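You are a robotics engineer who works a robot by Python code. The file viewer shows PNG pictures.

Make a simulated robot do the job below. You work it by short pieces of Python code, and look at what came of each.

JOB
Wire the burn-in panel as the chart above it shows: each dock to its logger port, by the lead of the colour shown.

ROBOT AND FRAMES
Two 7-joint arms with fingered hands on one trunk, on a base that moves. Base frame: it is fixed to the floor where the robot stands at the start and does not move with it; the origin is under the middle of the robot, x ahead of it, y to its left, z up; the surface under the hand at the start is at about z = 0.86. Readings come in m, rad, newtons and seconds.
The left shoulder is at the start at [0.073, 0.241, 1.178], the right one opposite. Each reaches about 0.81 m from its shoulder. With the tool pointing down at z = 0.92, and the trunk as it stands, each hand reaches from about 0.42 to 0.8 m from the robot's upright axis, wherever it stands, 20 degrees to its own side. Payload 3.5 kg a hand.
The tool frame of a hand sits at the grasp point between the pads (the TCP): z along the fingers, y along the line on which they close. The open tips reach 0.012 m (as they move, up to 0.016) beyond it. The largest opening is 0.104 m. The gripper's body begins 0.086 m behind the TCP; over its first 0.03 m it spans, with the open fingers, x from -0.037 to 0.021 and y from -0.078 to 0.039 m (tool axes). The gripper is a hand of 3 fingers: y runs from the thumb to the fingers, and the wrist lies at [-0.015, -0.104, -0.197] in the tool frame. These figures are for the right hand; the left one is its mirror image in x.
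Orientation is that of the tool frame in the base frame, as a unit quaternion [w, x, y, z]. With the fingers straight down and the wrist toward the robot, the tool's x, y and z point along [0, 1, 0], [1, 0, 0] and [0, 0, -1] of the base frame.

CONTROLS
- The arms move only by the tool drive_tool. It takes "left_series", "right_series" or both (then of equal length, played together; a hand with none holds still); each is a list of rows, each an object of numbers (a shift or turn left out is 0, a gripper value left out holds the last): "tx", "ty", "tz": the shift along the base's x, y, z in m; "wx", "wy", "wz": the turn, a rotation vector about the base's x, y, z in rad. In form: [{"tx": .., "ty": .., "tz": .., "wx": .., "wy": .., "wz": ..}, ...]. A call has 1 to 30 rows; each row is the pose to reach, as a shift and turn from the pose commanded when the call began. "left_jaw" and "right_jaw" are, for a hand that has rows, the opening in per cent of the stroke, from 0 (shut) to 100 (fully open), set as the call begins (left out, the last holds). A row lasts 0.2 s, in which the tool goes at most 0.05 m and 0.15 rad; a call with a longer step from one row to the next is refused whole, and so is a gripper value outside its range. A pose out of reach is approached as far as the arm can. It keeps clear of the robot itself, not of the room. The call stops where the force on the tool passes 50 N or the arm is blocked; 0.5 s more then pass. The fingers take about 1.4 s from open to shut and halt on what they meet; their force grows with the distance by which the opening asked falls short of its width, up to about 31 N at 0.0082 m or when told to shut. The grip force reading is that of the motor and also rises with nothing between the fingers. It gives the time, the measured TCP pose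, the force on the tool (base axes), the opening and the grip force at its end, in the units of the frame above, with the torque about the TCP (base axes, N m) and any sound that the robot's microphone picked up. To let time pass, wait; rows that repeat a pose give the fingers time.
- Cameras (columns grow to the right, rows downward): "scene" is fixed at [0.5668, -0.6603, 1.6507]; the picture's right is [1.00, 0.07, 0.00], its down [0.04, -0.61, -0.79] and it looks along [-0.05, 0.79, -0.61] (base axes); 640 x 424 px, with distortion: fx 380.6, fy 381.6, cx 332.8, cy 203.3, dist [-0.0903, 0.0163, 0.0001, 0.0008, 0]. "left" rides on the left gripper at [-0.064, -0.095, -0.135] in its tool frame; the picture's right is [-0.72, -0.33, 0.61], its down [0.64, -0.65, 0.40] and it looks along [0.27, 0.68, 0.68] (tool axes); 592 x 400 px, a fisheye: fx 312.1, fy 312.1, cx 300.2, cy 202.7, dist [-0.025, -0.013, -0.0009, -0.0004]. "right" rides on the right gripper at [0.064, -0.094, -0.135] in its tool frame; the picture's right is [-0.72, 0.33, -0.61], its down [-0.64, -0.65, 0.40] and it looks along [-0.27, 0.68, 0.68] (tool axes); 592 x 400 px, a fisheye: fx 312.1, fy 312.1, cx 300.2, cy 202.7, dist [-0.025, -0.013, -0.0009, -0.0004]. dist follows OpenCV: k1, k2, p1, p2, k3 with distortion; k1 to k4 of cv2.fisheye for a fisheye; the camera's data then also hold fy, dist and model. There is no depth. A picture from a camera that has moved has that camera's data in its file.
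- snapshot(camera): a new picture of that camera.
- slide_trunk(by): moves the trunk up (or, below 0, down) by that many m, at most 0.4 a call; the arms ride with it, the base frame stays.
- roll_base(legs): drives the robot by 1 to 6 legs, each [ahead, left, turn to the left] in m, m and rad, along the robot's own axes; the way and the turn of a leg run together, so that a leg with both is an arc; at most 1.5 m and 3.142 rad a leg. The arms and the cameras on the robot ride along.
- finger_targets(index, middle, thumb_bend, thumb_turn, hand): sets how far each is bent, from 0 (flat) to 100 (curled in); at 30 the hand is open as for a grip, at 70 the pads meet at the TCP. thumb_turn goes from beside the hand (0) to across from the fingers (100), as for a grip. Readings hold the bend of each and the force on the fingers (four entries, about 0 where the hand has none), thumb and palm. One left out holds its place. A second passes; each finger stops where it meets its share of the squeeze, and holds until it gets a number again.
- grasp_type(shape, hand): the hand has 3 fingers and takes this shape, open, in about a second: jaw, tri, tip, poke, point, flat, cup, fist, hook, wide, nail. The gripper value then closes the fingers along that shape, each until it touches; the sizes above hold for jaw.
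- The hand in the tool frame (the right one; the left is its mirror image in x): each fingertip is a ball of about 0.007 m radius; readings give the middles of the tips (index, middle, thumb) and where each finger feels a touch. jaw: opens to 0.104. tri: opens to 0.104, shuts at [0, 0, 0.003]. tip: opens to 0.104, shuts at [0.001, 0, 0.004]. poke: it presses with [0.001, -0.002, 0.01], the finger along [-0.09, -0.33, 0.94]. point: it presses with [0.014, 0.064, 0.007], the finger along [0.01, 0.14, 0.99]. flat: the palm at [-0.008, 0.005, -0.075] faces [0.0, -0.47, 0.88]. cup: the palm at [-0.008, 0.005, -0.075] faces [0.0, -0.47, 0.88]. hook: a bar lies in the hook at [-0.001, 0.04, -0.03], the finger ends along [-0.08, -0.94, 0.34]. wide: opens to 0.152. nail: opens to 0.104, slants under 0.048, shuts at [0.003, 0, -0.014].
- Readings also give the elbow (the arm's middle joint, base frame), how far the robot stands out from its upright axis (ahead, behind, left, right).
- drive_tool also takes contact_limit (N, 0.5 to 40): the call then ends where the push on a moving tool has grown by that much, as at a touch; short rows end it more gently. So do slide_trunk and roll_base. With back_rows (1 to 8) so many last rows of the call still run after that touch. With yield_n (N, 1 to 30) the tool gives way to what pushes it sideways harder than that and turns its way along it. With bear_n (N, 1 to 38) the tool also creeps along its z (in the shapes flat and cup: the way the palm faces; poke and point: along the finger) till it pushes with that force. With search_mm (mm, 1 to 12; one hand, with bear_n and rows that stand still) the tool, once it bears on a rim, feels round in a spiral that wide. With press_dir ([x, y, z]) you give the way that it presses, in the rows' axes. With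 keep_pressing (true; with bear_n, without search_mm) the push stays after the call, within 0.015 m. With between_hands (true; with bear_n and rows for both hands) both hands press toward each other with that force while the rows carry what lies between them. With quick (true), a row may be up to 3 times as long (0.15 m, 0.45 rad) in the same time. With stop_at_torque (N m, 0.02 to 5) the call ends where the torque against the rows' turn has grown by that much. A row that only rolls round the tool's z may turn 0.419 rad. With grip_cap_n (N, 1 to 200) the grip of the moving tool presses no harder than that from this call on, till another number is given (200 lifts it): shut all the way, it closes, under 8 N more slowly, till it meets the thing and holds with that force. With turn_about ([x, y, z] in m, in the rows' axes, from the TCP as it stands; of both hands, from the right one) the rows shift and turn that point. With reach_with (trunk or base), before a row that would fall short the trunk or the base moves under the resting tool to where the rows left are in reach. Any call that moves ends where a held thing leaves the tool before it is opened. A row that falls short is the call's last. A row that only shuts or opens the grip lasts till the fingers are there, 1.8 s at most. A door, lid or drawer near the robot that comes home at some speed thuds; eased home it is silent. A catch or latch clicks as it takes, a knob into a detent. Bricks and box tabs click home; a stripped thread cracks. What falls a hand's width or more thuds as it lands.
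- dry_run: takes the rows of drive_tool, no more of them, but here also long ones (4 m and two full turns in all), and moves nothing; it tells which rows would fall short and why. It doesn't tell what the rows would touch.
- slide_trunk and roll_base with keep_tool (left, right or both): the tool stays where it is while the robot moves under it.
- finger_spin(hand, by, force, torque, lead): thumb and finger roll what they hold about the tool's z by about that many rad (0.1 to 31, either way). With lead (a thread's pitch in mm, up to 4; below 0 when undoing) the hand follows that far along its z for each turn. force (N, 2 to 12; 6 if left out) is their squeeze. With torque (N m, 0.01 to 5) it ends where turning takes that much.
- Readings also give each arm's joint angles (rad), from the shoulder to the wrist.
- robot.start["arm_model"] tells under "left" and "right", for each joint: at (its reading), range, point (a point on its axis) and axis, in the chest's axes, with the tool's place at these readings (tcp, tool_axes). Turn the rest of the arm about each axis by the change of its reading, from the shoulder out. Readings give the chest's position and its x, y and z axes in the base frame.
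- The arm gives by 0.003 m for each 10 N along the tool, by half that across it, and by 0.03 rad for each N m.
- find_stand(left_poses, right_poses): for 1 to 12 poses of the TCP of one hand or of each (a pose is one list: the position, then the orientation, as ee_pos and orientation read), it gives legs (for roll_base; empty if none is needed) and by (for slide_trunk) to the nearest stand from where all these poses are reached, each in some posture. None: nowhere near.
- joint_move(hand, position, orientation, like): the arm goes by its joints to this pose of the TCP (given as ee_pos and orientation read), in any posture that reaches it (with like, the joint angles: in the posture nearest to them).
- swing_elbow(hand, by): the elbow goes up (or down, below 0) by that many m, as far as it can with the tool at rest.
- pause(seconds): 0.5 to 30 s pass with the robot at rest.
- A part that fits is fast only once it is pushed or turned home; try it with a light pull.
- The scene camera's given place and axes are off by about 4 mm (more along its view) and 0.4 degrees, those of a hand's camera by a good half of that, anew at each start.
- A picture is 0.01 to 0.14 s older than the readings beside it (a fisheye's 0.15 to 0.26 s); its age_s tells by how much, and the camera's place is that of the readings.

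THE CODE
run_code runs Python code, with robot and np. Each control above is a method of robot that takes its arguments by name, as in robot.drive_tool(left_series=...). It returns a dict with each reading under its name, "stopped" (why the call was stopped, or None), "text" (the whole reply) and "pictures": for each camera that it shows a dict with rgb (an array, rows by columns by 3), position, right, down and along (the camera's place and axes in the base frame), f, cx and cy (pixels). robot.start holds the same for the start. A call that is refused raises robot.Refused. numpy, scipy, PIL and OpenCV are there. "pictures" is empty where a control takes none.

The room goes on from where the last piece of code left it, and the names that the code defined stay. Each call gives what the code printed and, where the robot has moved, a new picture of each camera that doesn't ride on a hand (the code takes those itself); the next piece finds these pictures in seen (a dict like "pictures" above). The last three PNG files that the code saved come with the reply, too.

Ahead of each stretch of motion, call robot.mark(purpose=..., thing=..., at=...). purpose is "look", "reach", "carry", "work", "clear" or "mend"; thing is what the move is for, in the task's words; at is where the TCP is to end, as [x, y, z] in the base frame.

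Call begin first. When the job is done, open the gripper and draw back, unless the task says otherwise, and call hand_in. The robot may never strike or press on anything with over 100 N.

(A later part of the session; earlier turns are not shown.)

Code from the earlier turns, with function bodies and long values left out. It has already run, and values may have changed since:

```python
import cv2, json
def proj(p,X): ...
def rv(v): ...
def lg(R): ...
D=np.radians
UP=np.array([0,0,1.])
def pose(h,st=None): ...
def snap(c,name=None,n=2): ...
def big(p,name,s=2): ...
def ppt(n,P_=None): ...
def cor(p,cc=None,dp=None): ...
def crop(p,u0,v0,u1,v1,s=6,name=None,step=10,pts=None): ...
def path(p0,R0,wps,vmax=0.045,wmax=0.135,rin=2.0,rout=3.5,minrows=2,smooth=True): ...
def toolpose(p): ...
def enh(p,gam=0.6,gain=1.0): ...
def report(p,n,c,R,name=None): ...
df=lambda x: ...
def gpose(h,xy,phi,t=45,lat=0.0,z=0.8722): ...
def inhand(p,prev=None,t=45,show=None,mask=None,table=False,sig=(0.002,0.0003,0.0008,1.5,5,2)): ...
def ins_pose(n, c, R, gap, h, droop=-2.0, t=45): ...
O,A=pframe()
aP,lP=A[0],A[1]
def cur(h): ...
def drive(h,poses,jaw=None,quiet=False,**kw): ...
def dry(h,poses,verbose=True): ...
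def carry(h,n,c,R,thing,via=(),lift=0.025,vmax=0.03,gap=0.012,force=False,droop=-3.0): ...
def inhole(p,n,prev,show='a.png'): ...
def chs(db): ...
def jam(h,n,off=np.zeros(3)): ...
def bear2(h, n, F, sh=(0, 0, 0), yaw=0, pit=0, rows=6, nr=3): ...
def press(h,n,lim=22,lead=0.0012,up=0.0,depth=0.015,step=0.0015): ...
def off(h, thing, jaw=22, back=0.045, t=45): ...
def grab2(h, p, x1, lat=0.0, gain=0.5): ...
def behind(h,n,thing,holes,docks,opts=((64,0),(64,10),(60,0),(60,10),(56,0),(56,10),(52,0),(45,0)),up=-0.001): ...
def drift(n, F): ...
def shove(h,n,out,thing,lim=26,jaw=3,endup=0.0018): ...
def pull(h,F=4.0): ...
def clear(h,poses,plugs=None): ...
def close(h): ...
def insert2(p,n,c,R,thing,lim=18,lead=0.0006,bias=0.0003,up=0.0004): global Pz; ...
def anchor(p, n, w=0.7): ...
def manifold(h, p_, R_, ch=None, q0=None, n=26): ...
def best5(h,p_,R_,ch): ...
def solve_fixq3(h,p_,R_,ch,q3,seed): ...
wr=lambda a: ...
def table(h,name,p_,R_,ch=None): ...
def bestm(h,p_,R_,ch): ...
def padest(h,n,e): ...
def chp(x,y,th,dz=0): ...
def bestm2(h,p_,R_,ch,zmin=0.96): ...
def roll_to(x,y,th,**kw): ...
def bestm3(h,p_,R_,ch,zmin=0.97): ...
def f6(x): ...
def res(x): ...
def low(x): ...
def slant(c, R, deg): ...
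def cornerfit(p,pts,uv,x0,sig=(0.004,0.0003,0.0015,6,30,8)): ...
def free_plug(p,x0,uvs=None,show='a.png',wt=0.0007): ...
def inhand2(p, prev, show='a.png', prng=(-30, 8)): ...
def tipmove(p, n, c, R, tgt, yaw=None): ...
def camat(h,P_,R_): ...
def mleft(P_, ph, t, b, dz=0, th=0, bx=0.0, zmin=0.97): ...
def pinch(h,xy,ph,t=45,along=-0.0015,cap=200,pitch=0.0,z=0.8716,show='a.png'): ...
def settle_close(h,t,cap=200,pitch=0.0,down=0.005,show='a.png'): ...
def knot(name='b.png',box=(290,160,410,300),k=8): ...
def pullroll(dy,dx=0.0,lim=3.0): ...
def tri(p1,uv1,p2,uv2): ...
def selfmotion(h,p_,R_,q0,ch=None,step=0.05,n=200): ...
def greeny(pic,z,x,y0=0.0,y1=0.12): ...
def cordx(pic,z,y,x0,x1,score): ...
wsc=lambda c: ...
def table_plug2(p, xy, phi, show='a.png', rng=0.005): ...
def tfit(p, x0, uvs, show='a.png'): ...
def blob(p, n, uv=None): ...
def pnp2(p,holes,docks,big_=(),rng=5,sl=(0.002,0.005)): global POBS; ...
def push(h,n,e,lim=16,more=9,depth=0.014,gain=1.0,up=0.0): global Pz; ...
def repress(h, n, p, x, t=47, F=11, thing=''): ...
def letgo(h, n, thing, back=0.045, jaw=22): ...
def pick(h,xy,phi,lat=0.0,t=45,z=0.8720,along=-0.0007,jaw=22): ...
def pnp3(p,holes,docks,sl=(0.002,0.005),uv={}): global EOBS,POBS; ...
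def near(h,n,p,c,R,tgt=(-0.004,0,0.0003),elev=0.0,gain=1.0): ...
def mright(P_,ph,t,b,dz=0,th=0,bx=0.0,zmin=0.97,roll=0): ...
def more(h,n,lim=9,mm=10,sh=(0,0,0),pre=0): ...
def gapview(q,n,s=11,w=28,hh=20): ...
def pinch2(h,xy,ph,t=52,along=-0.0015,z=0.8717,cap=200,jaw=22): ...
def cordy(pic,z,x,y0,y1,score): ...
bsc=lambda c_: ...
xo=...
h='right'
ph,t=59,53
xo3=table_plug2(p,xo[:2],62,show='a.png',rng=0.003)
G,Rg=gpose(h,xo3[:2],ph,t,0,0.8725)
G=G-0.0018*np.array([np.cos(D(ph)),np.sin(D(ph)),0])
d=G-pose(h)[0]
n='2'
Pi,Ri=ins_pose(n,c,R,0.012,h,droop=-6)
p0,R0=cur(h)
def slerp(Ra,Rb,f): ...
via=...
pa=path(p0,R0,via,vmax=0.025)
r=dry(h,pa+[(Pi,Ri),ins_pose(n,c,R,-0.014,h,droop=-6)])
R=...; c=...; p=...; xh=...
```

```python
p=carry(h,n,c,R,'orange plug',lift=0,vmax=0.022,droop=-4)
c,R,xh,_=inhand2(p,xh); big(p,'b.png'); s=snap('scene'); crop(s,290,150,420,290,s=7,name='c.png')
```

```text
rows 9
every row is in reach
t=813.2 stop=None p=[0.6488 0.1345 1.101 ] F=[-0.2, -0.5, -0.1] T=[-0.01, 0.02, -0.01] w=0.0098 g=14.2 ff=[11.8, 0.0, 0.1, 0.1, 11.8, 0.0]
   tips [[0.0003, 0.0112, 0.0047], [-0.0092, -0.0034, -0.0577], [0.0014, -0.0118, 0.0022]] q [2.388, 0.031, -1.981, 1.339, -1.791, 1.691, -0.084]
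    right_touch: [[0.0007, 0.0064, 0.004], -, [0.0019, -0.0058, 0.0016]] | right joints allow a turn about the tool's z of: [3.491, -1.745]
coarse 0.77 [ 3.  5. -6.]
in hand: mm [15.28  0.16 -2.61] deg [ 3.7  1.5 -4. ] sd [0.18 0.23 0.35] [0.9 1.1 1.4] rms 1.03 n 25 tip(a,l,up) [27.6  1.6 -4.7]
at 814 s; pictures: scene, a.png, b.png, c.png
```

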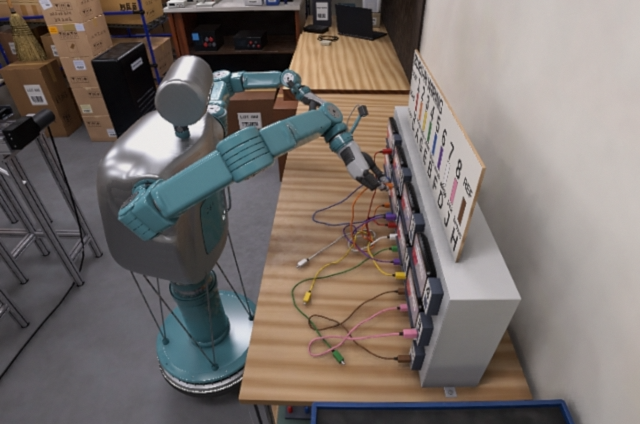

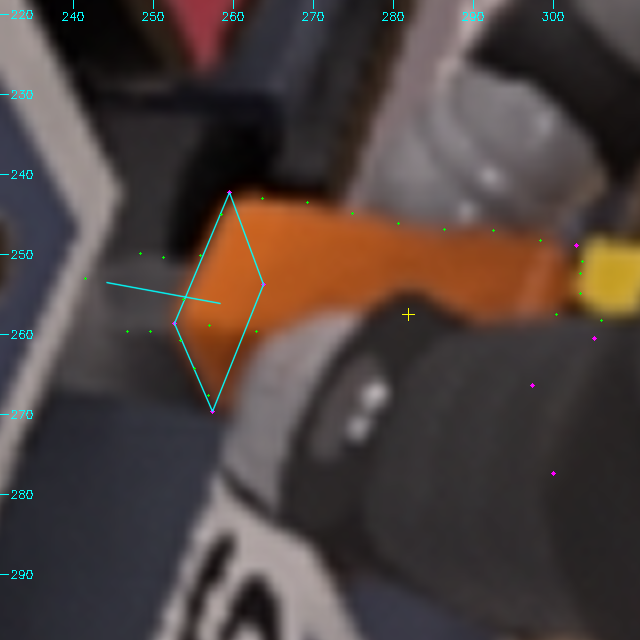

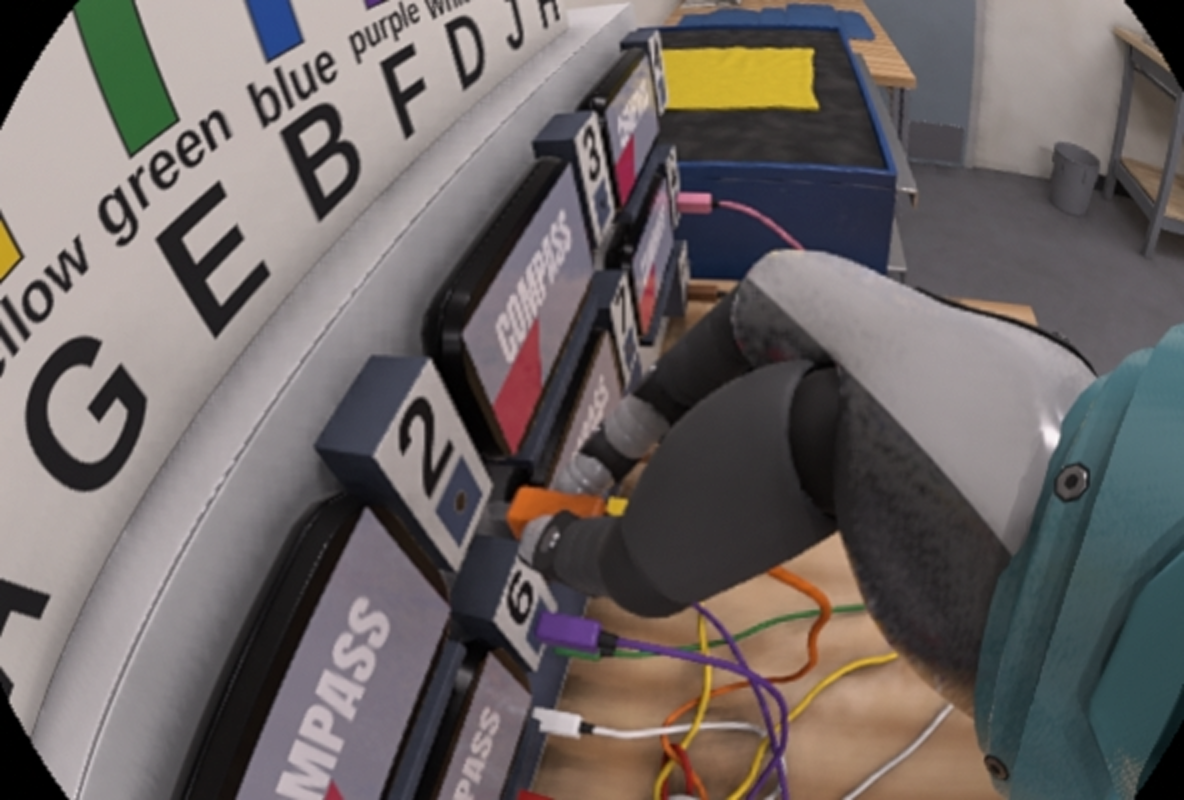

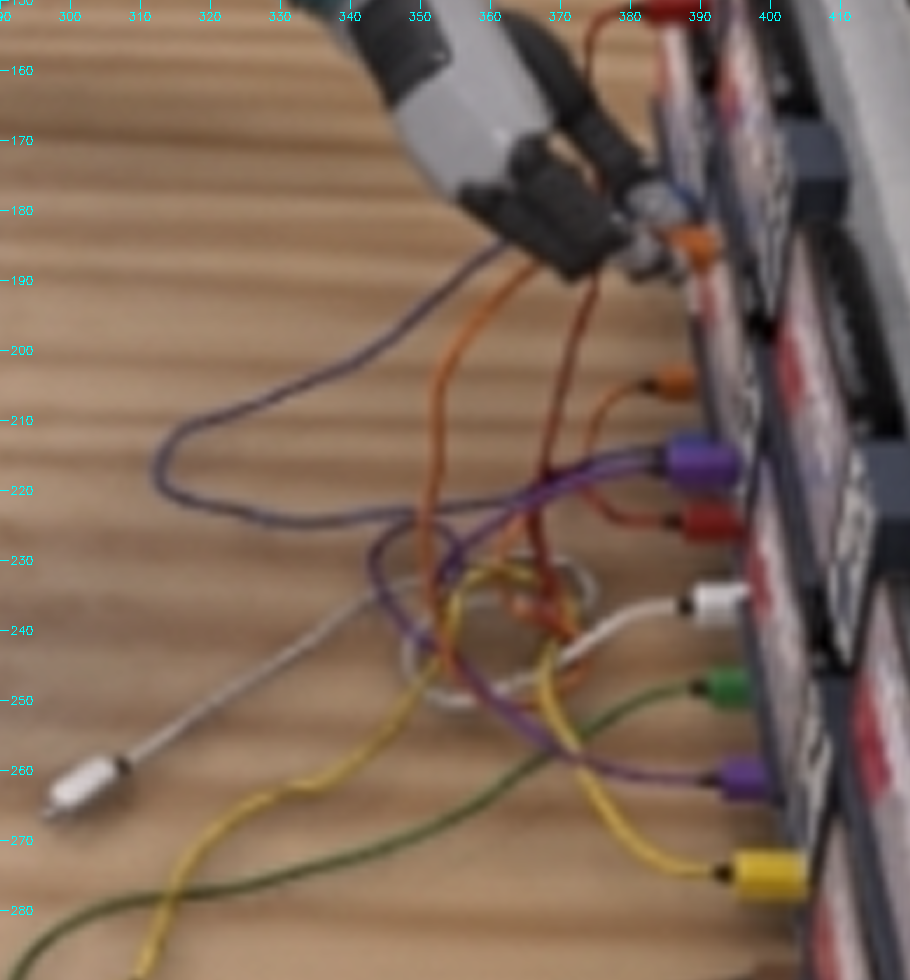

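```python
pnp3(p,['2'],['2','3']); e,a,tp,tR=report(p,n,c,R,'a.png'); crop(p,210,220,310,290,s=10,name='b.png',pts=[proj(cor(p),ppt('2'))])
```

```text
pnp R326 [('2', [-0.2, 0.0])] edges 40 rms 0.49 slack [-0.3  0.   1.  -0.5 -1.4  2. ]
tip - socket (a,l,up) mm [-11.67   1.53   2.  ] yaw,elev deg [-0.2  2.7] | vision tool - reading mm [ 0.6  0.8 -1.7]
at 814 s; pictures: a.png, b.png
```

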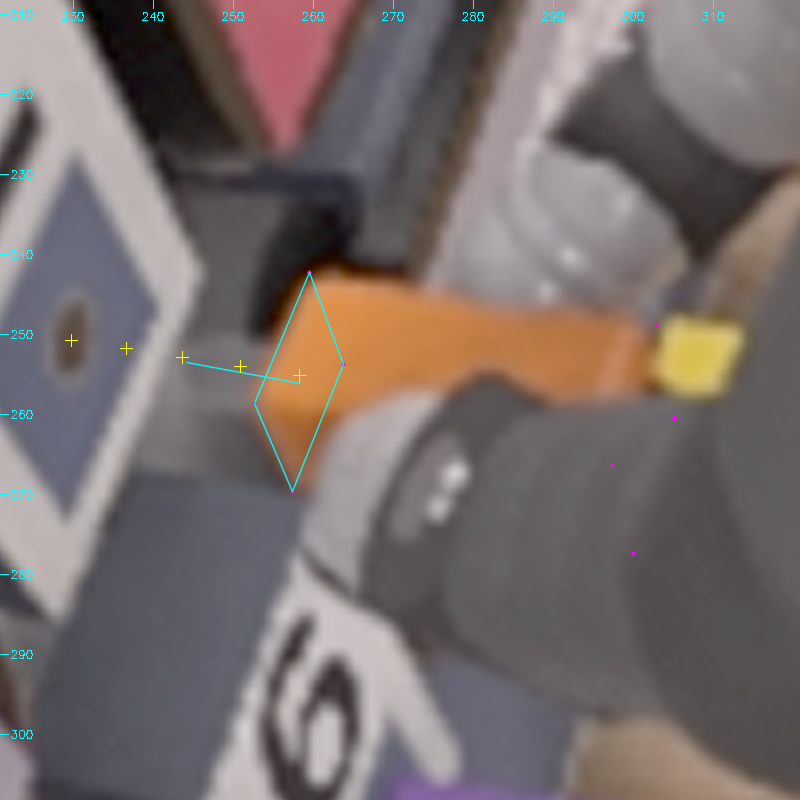

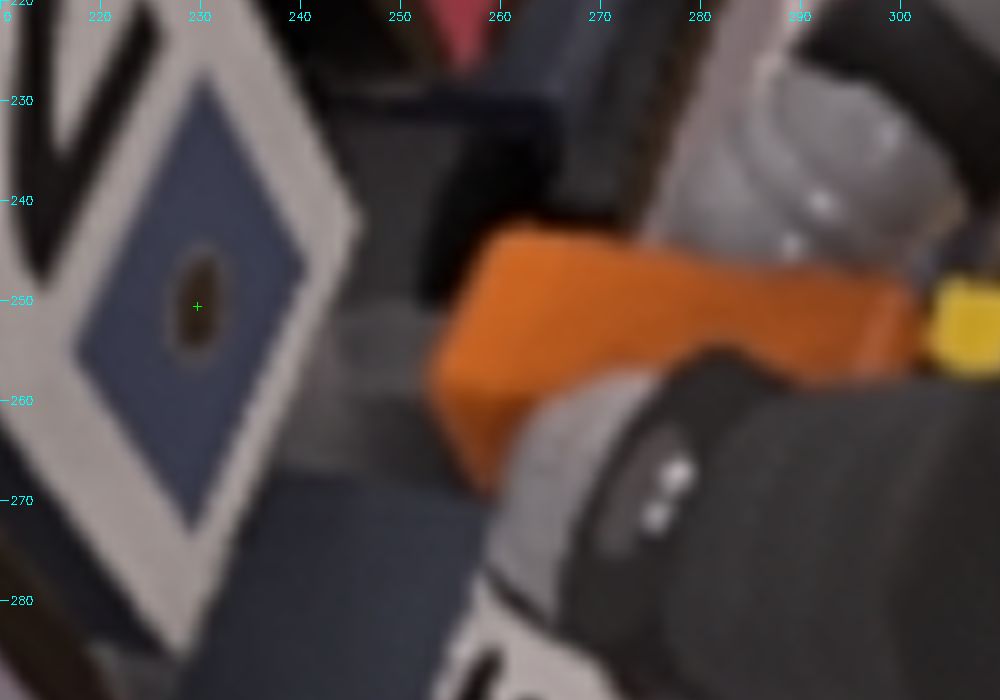

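```python
robot.mark(purpose='work',thing='orange plug into dock 2',at=(pose(h)[0]+aP*0.022).tolist())
p=near(h,n,p,c,R,tgt=(-0.005,0,0)); c,R,xh,_=inhand(p,xh,show='b.png',sig=(0.001,0.0003,0.0006,2,4,2)); pnp3(p,['2'],['2','3']); e,a,tp,tR=report(p,n,c,R,'a.png')
```

```text
t=814.5 stop=None p=[0.6575 0.1348 1.0998] F=[0.2, 0.2, -0.2] T=[0.02, -0.01, -0.01] w=0.0103 g=14.1 ff=[11.4, 0.0, 0.0, 0.0, 11.3, 0.1]
   tips [[0.0003, 0.0112, 0.0047], [-0.0092, -0.0034, -0.0577], [0.0006, -0.0118, 0.0024]] q [2.374, 0.017, -1.977, 1.264, -1.772, 1.688, -0.161]
    right_touch: [[0.0007, 0.0071, 0.004], -, [0.0022, -0.0077, 0.0023]] | right joints allow a turn about the tool's z of: [3.491, -1.92]
in hand: mm [15.19  0.01 -2.5 ] deg [ 3.3  2.7 -3.2] sd [0.2  0.23 0.35] [0.9 1.2 1.3] rms 0.62 n 22 tip(a,l,up) [27.5  1.6 -5.4]
pnp R328 [('2', [-0.3, 0.1])] edges 39 rms 0.60 slack [ 0.1  0.8  0.7 -1.9 -0.9  2.8]
tip - socket (a,l,up) mm [-4.55 -0.57  0.21] yaw,elev deg [-0.5 -1.1] | vision tool - reading mm [-0.6 -1.2 -0.4]
at 815 s; pictures: scene, b.png, a.png
```

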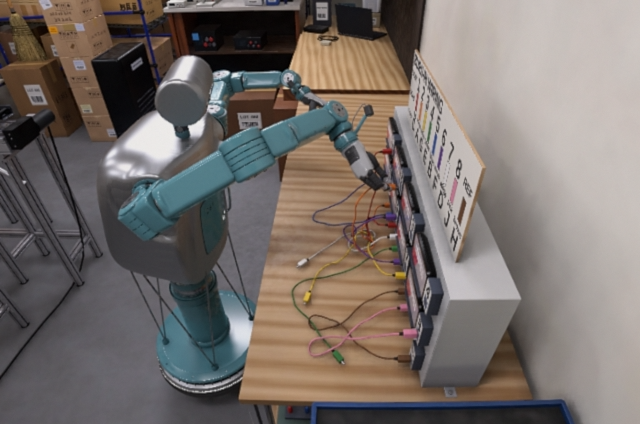

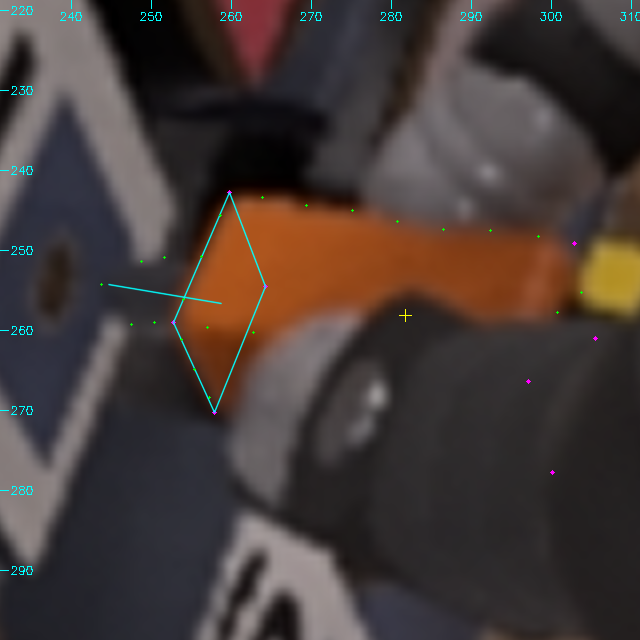

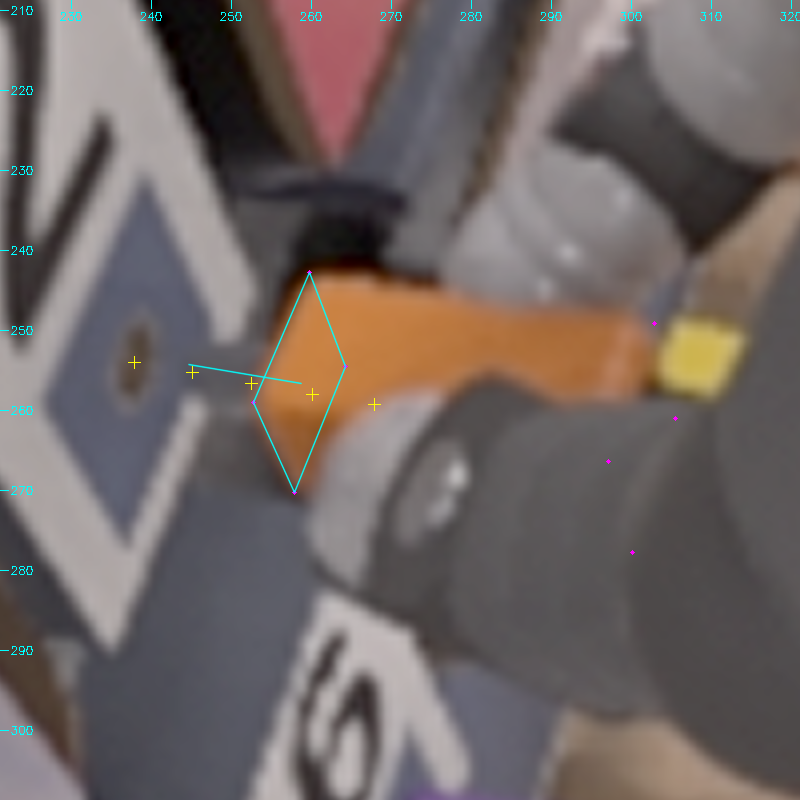

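```python
ok,d=push(h,n,e,lim=6,gain=0.8)
p=snap(h); pnp3(p,[],['2','3']); c,R,xh,a,gap=inhole(p,n,xh)
```

```text
t=816.5 stop=stopped in row 7 (right hand): the force on the tool changed by as much as was asked; the commanded pose now lies on the row's line, as far along as the tool got p=[0.6615 0.1335 1.0998] F=[-3.9, 0.5, 0.1] T=[0.0, -0.02, -0.01] w=0.0103 g=13.9 ff=[12.1, 0.0, 0.0, 0.0, 12.2, 0.0]
   tips [[0.0013, 0.0101, 0.0037], [-0.0092, -0.0034, -0.0577], [-0.0006, -0.0122, 0.0017]] q [2.365, 0.009, -1.981, 1.234, -1.777, 1.681, -0.175]
    right_touch: [[0.0004, 0.0059, 0.0039], -, [0.0009, -0.0071, 0.0017]] | right joints allow a turn about the tool's z of: [3.316, -1.92] | stopped in row 7 (right hand): the force on the tool changed by as much as was asked; the commanded pose now lies on the row's line, as far along as the tool got
depth,l,up mm [-0.6 -2.   0.2] pad [-25.3  -0.3   3.8] [-3.9  0.7  0.1] no snap
F [-3.9  0.7  0.1] M at mouth [-0.005 -0.037 -0.035]
pnp R329 [] edges 39 rms 0.50 slack [-0.1  0.6  1.4 -0.8 -2.   1.7]
in hole: gap 11.0 mm, at mouth [ 1.5 -1. ] yaw,elev [ 3.8 -2.7] in hand [14.2  0.1 -2.4] [ 7.5  4.9 -6.2] rms 1.14
at 817 s; pictures: scene, a.png
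```

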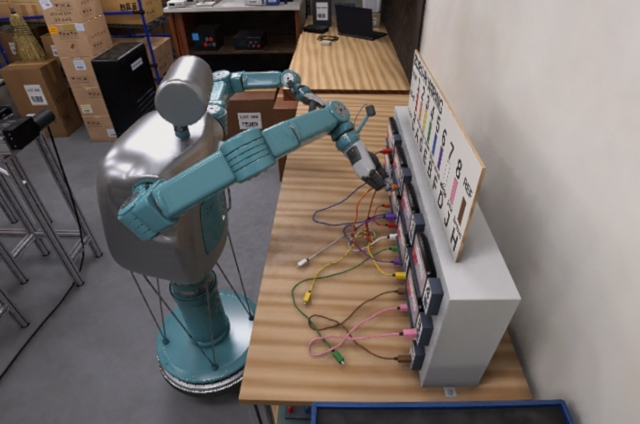

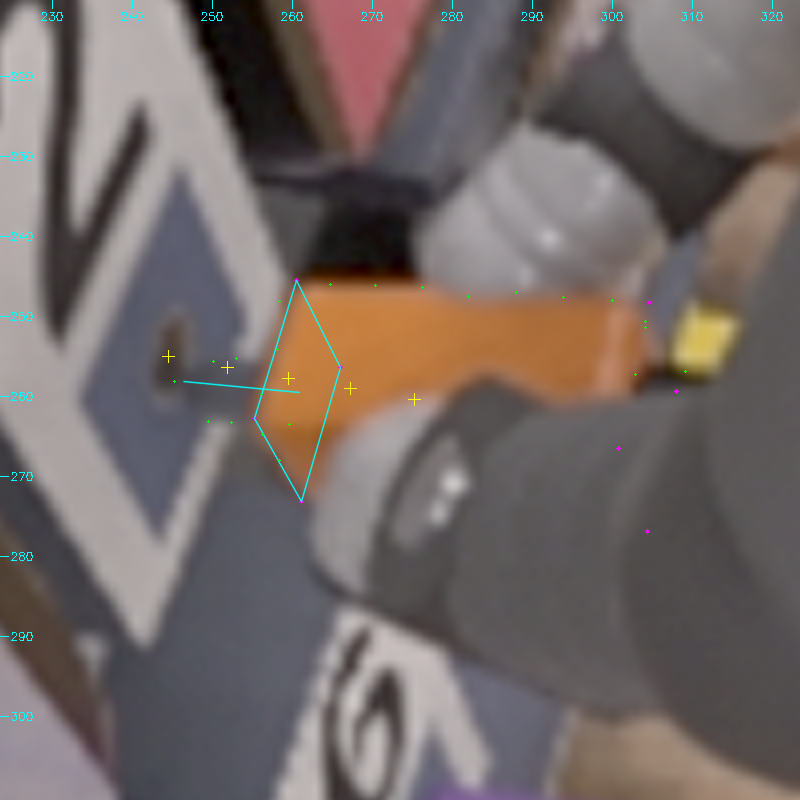

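```python
p=snap(h,n=6); pnp3(p,[],['2','3'])
b=crop(enh(p),228,236,278,276,s=20,name='a.png',step=5,pts=[proj(cor(p),ppt('2'))])
s=snap('scene',n=6); crop(s,370,170,410,200,s=24,name='b.png',step=5,pts=[proj(cor(s),ppt('2'))])
L=snap('left',n=4); big(L,'c.png'); print(proj(cor(L),ppt('2')))
```

```text
pnp R330 [] edges 39 rms 0.50 slack [-0.1  0.5  1.4 -0.8 -1.9  1.7]
[552.15    63.9197]
at 817 s; pictures: a.png, b.png, c.png
```

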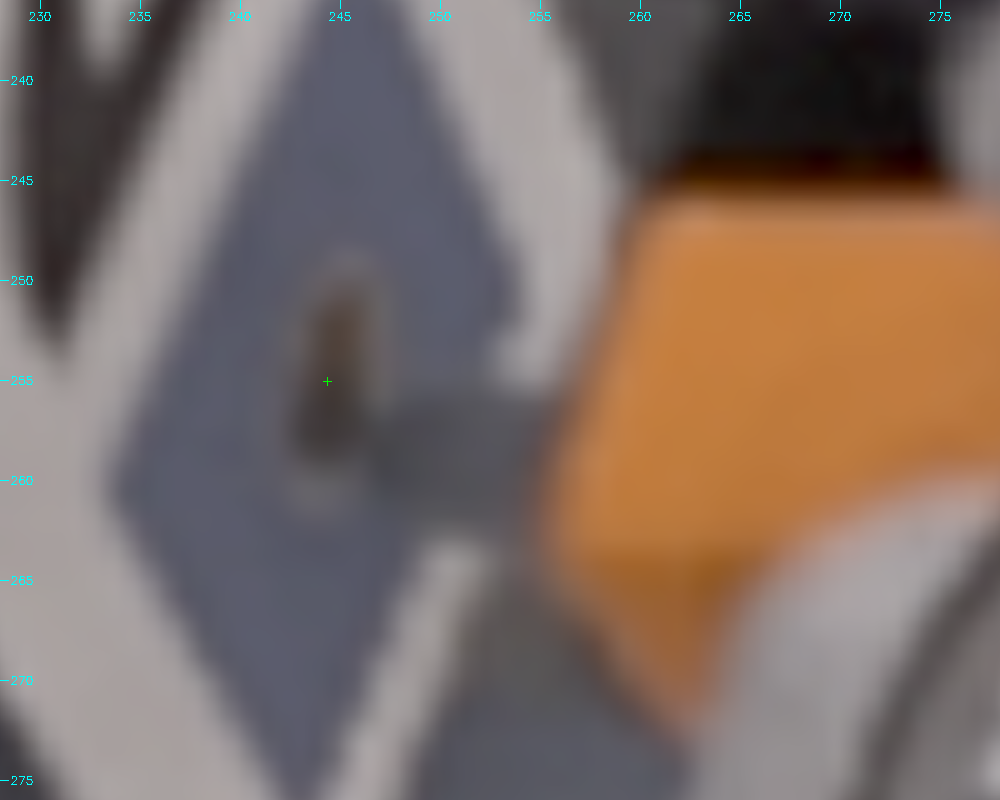

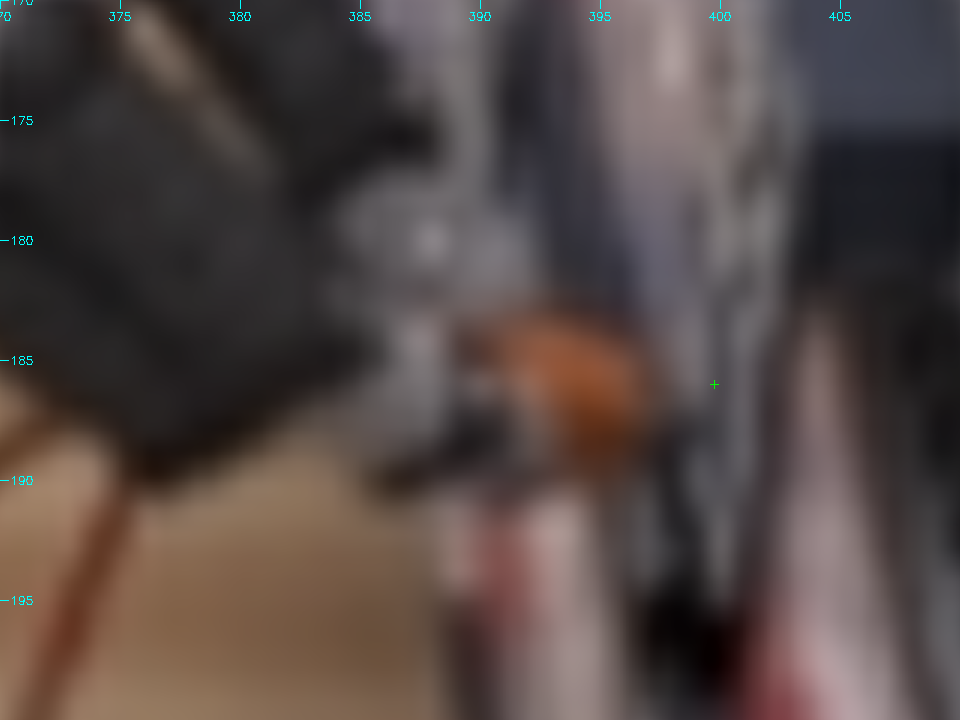

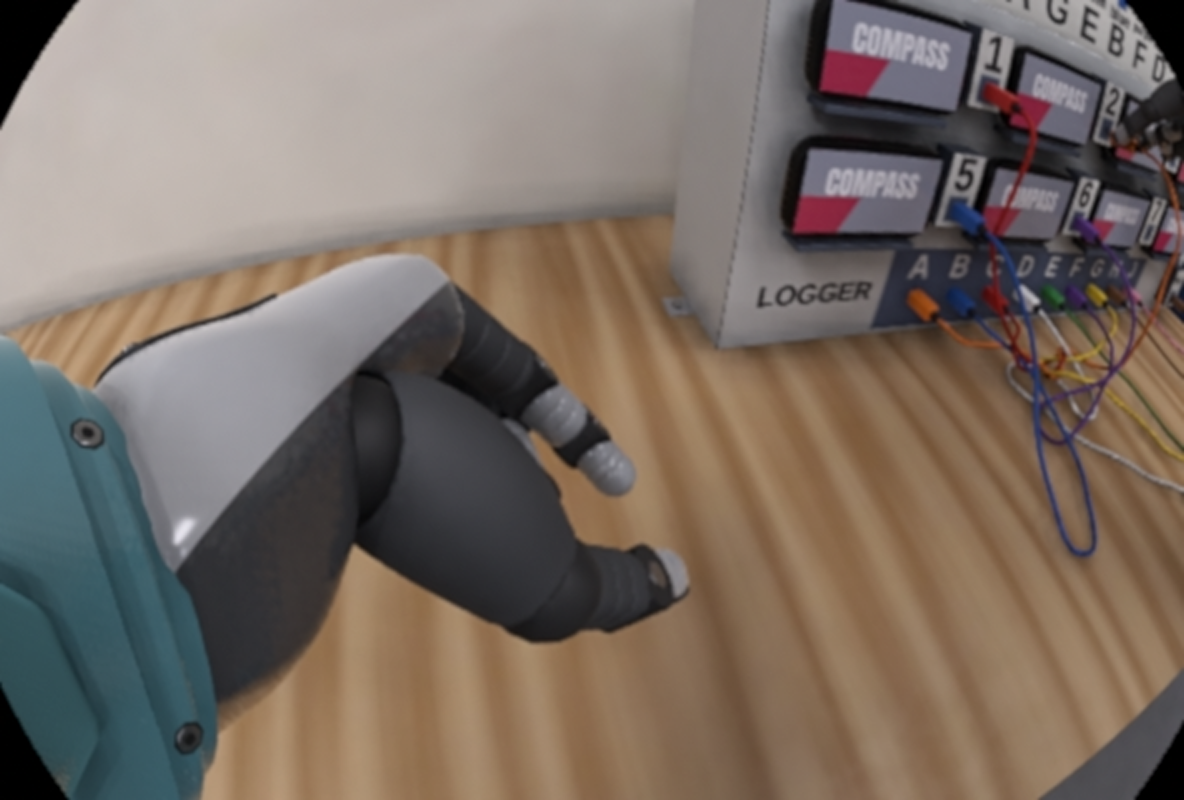

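```python
s=snap('scene',n=12); sc=cor(s); im=s['rgb'].astype(float)
def sil_v(c0,Rp,al):
    Q=np.array([[al,i*0.006,j*0.006] for i in(-1,1) for j in(-1,1)]); uv=proj(sc,c0+Q@Rp.T); return uv[:,0].mean(),uv[:,1].min(),uv[:,1].max()
def prof(u,v0,v1,fn):
    vs=np.arange(v0,v1,0.25); 
    a=np.array([cv2.getRectSubPix(im.astype(np.float32),(1,1),(float(u),float(v)))[0,0] for v in vs]); w=fn(a); w=np.clip((w-0.3*w.max()),0,None); return (w*vs).sum()/w.sum()
for nn,fn in [('6',lambda a:a[:,2]-a[:,1]),('1',lambda a:a[:,0]-a[:,1]),('G',lambda a:a[:,1]-a[:,2]),('E',lambda a:a[:,1]-a[:,0]),('8',lambda a:a[:,0]-a[:,1]),('C',lambda a:a[:,0]-a[:,1])]:
    o=[]
    for al in (-0.010,-0.015,-0.02):
        u,va,vb=sil_v(ppt(nn),A.T,al); o.append(round(prof(u,va-2.5,vb+2.5,fn)-(va+vb)/2,2))
    print(nn,o)
tp,tR=toolpose(cor(p)); 
for al in (-0.003,-0.005,-0.007):
    u,va,vb=sil_v(tp+tR@c,tR@R,al); print('orange',round(u,1),round(prof(u,va-2.5,vb+2.5,lambda a:a[:,0]-a[:,2]-15)-(va+vb)/2,2))
print(A@(tp+tR@c-ppt('2')))
pts=np.array([proj(sc,tp+tR@(c+R@np.array([al,i*0.006,j*0.006]))) for al in (0,-0.0267) for i in(-1,1) for j in(-1,1)])
crop(s,375,170,410,225,s=18,name='a.png',step=5,pts=np.r_[pts,np.array([proj(sc,ppt('6')+A.T@np.array([al,i*0.006,j*0.006])) for al in (-0.001,-0.0277) for i in(-1,1) for j in(-1,1)])])
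```

```text
6 [np.float64(-0.29), np.float64(-0.62), np.float64(-0.61)]
1 [np.float64(-0.01), np.float64(0.09), np.float64(0.18)]
G [np.float64(0.23), np.float64(0.07), np.float64(-0.02)]
E [np.float64(0.41), np.float64(0.25), np.float64(0.24)]
8 [np.float64(0.96), np.float64(0.84), np.float64(0.63)]
C [np.float64(0.06), np.float64(0.01), np.float64(-0.0)]
orange 394.3 0.23
orange 393.5 -0.18
orange 392.7 -0.61
[-0.011   0.0008 -0.0004]
at 817 s; pictures: a.png
```

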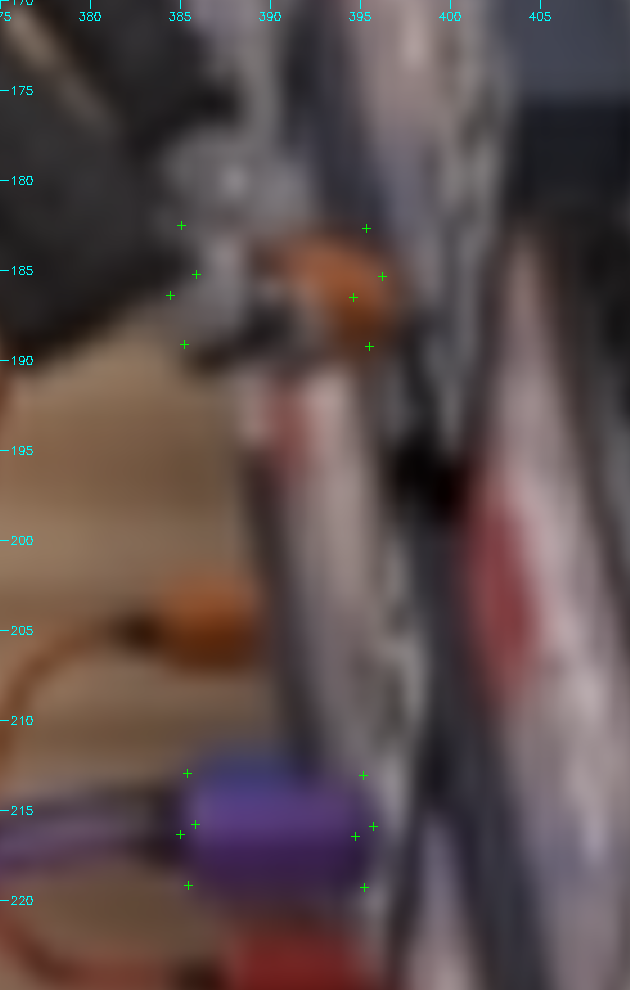

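```python
p0,R0=cur(h); 
robot.mark(purpose='mend',thing='orange plug into dock 2',at=(p0-aP*0.004).tolist())
drive(h,[(p0-aP*0.003,R0),(p0-aP*0.0055+UP*0.001,R0),(p0-aP*0.006+UP*0.0015,R0)],jaw=0,grip_cap_n=24)
p=snap(h,n=4); x0=xh.copy(); x0[3]=D(4.5); x0[4]=D(6)
c,R,xh,_=inhand(p,x0,show='b.png',sig=(0.001,0.0003,0.0006,2,4,2)); pnp3(p,['2'],['2','3']); e,a,tp,tR=report(p,n,c,R,'a.png')
```

```text
t=817.4 stop=None p=[0.657  0.1343 1.0998] F=[0.3, 0.0, -0.4] T=[-0.01, -0.01, -0.01] w=0.0091 g=24.3 ff=[21.1, 0.0, 0.0, 0.1, 21.1, 0.0]
   tips [[0.0013, 0.0101, 0.0037], [-0.0092, -0.0034, -0.0577], [0.0005, -0.0112, 0.002]] q [2.372, 0.016, -1.976, 1.255, -1.768, 1.691, -0.171]
    right_touch: [[0.0004, 0.0071, 0.003], -, [0.0015, -0.0067, 0.0012]] | right joints allow a turn about the tool's z of: [3.491, -1.92]
in hand: mm [15.03  0.31 -3.06] deg [ 5.1  4.7 -4.5] sd [0.2  0.23 0.35] [0.9 1.1 1.3] rms 0.96 n 25 tip(a,l,up) [26.5  2.5 -6.2]
pnp R334 [('2', [-0.4, 0.2])] edges 39 rms 0.56 slack [-0.2 -0.3  0.9 -0.1 -2.1  2.2]
tip - socket (a,l,up) mm [-5.24  0.79 -0.74] yaw,elev deg [ 1.6 -3.3] | vision tool - reading mm [ 0.1 -0.3 -0.4]
at 818 s; pictures: scene, b.png, a.png
```

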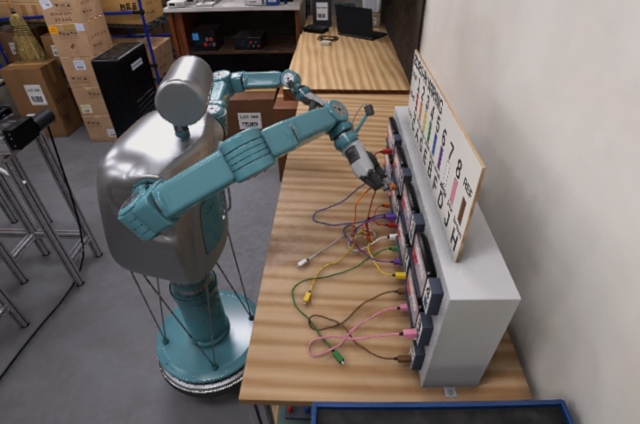

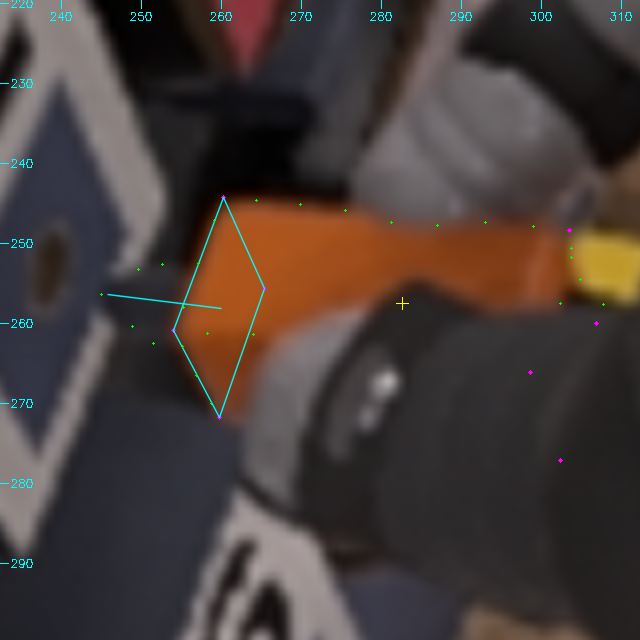

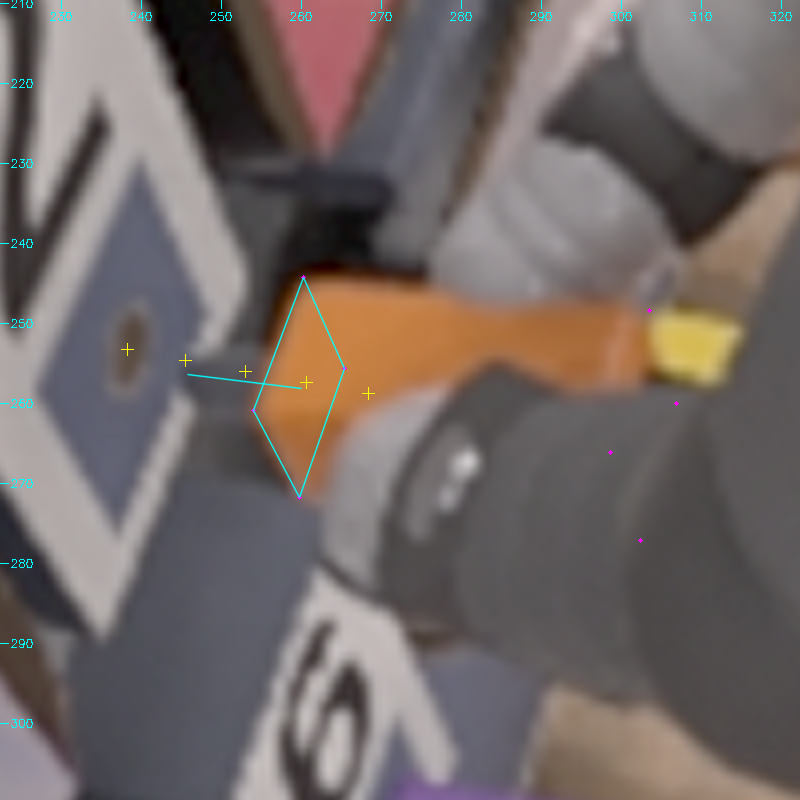

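```python
robot.mark(purpose='work',thing='orange plug into dock 2',at=(pose(h)[0]+aP*0.015).tolist())
p=near(h,n,p,c,R,tgt=(-0.0045,0.0005,0.001)); c,R,xh,_=inhand(p,xh,show='b.png',sig=(0.001,0.0003,0.0006,1.5,4,2)); pnp3(p,['2'],['2','3']); e,a,tp,tR=report(p,n,c,R,'a.png')
```

```text
t=818.5 stop=None p=[0.6582 0.1341 1.101 ] F=[-0.1, 0.8, -0.4] T=[-0.03, 0.0, 0.02] w=0.0091 g=24.8 ff=[20.9, 0.0, 0.0, 0.1, 21.0, 0.1]
   tips [[0.0013, 0.0101, 0.0037], [-0.0092, -0.0034, -0.0577], [0.0005, -0.0112, 0.002]] q [2.372, 0.007, -1.99, 1.283, -1.799, 1.693, -0.082]
    right_touch: [[-0.0001, 0.0067, 0.0026], -, [0.0007, -0.0066, 0.0035]] | right joints allow a turn about the tool's z of: [3.491, -1.92]
in hand: mm [14.89  0.13 -2.75] deg [ 5.5  4.9 -4. ] sd [0.18 0.23 0.34] [0.8 1.1 1.2] rms 0.78 n 22 tip(a,l,up) [26.5  2.5 -6.4]
pnp R335 [('2', [-0.3, 0.0])] edges 37 rms 0.46 slack [ 0.4  0.6  0.4 -1.1 -1.8  1.4]
tip - socket (a,l,up) mm [-4.21  0.58  0.89] yaw,elev deg [0.2 0.2] | vision tool - reading mm [-0.4  0.4 -1.5]
at 819 s; pictures: scene, b.png, a.png
```

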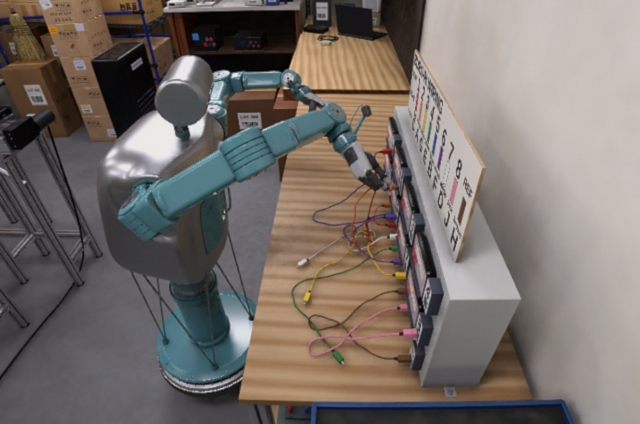

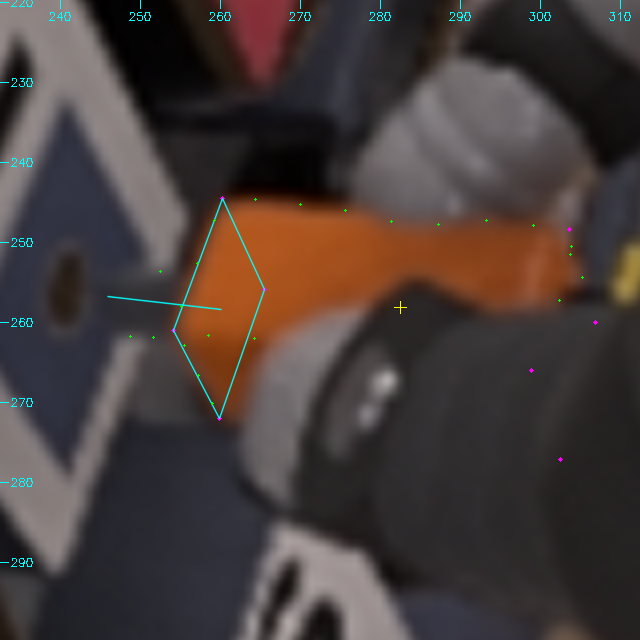

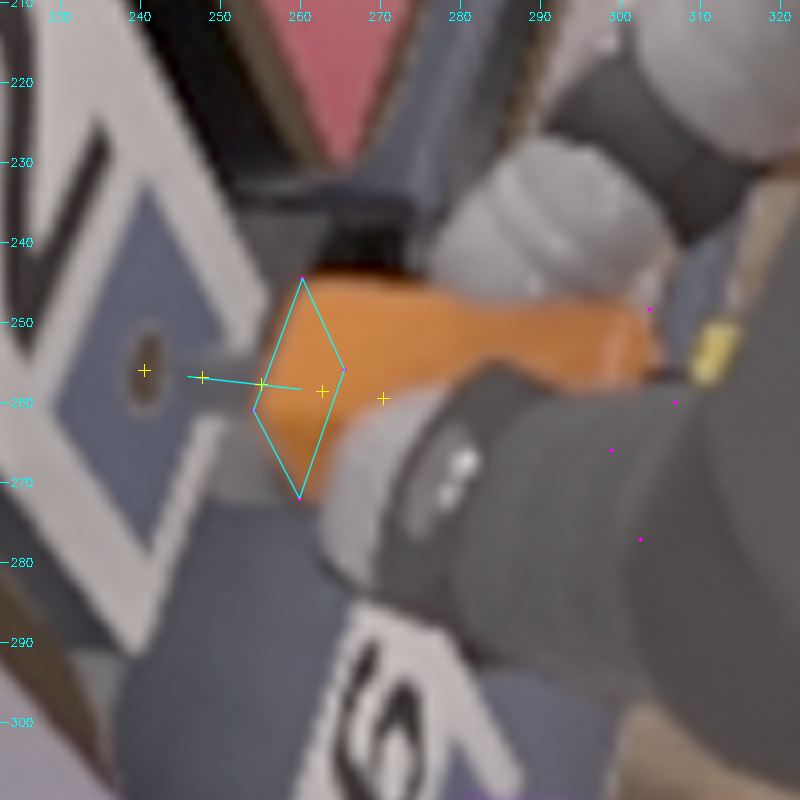

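```python
print(drift(n,14))
ok,d=push(h,n,e,lim=9,gain=0.0)
p=snap(h); pnp3(p,[],['2','3']); c,R,xh,a,gap=inhole(p,n,xh)
```

```text
-0.00043745717864816216
t=821.0 stop=stopped in row 9 (right hand): the force on the tool changed by as much as was asked; the commanded pose now lies on the row's line, as far along as the tool got p=[0.6667 0.135  1.1016] F=[-4.3, -0.2, 0.5] T=[0.0, -0.02, 0.01] w=0.0096 g=24.1 ff=[22.2, 0.0, 0.0, 0.0, 21.8, 0.1]
   tips [[0.0013, 0.0101, 0.0037], [-0.0092, -0.0034, -0.0577], [0.0005, -0.0112, 0.002]] q [2.358, -0.01, -1.993, 1.225, -1.806, 1.681, -0.117]
    right_touch: [[-0.0002, 0.0076, 0.0038], -, [0.0003, -0.0055, 0.0022]] | right joints allow a turn about the tool's z of: [3.491, -1.92] | stopped in row 9 (right hand): the force on the tool changed by as much as was asked; the commanded pose now lies on the row's line, as far along as the tool got
depth,l,up mm [4.3 0.4 0.6] pad [-19.8  -0.2   5.5] [-4.3  0.1  0.5] no snap
F [-4.3  0.1  0.5] M at mouth [-0.002 -0.039  0.009]
pnp R336 [] edges 38 rms 0.58 slack [-0.   0.2  0.9 -0.5 -2.1 -0.4]
in hole: gap 5.1 mm, at mouth [-0.1  0.4] yaw,elev [-0.9 -3. ] in hand [15.3 -0.  -3.6] [ 4.1  7.9 -4.7] rms 0.85
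at 821 s; pictures: scene, a.png
```

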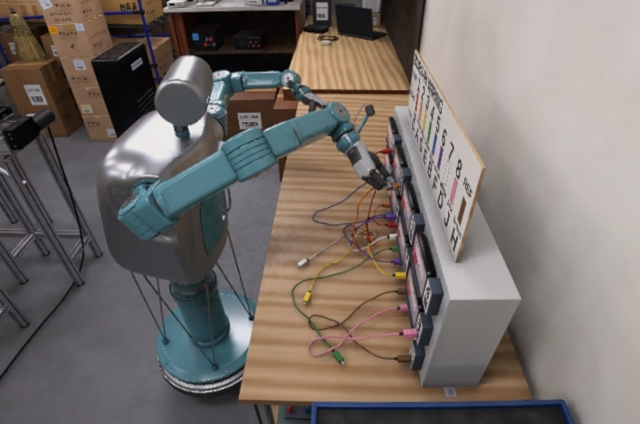

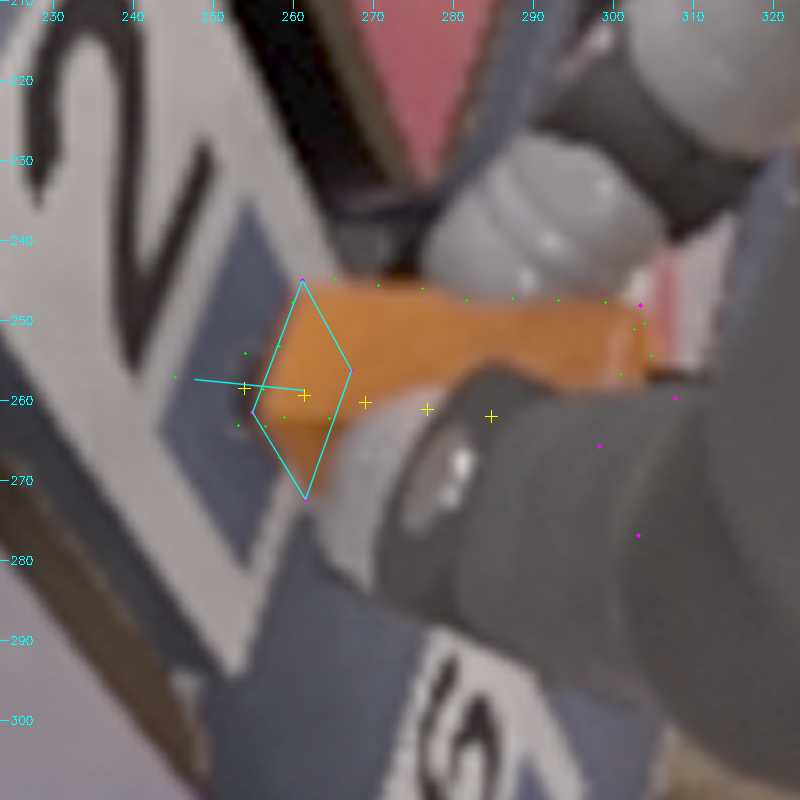

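```python
ok,d=more(h,n,lim=13,mm=13,sh=(0,0,-0.002),pre=1)
p=snap(h); pnp3(p,[],['2','3']); c,R,xh,a,gap=inhole(p,n,xh)
```

```text
t=823.7 stop=stopped in row 9 (right hand): the force on the tool changed by as much as was asked; the commanded pose now lies on the row's line, as far along as the tool got p=[0.6711 0.1359 1.1003] F=[-7.8, -1.7, 0.0] T=[-0.01, -0.01, 0.01] w=0.0096 g=24.4 ff=[23.3, 0.1, 0.0, 0.1, 22.1, 0.1]
   tips [[0.0013, 0.0101, 0.0037], [-0.0092, -0.0034, -0.0577], [0.0005, -0.0112, 0.002]] q [2.34, -0.016, -1.974, 1.196, -1.831, 1.689, -0.138]
    right_touch: [[0.0004, 0.0065, 0.005], -, [0.0003, -0.0059, 0.0018]] | right joints allow a turn about the tool's z of: [3.491, -1.92] | heard: snap | stopped in row 9 (right hand): the force on the tool changed by as much as was asked; the commanded pose now lies on the row's line, as far along as the tool got
depth,l,up mm [ 8.8  1.  -0.7] pad [-15.1   0.8   4.2] [-7.9 -1.2  0. ] SNAP
F [-7.9 -1.2  0. ] M at mouth [-0.004 -0.055  0.037]
pnp R337 [] edges 37 rms 0.54 slack [-0.  -0.9  0.   0.  -0.6  2.8]
in hole: gap 0.8 mm, at mouth [0.1 0.3] yaw,elev [-0.3  0.7] in hand [14.5 -0.6 -3.4] [ 5.   4.2 -3.7] rms 0.81
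at 824 s; pictures: scene, a.png
```

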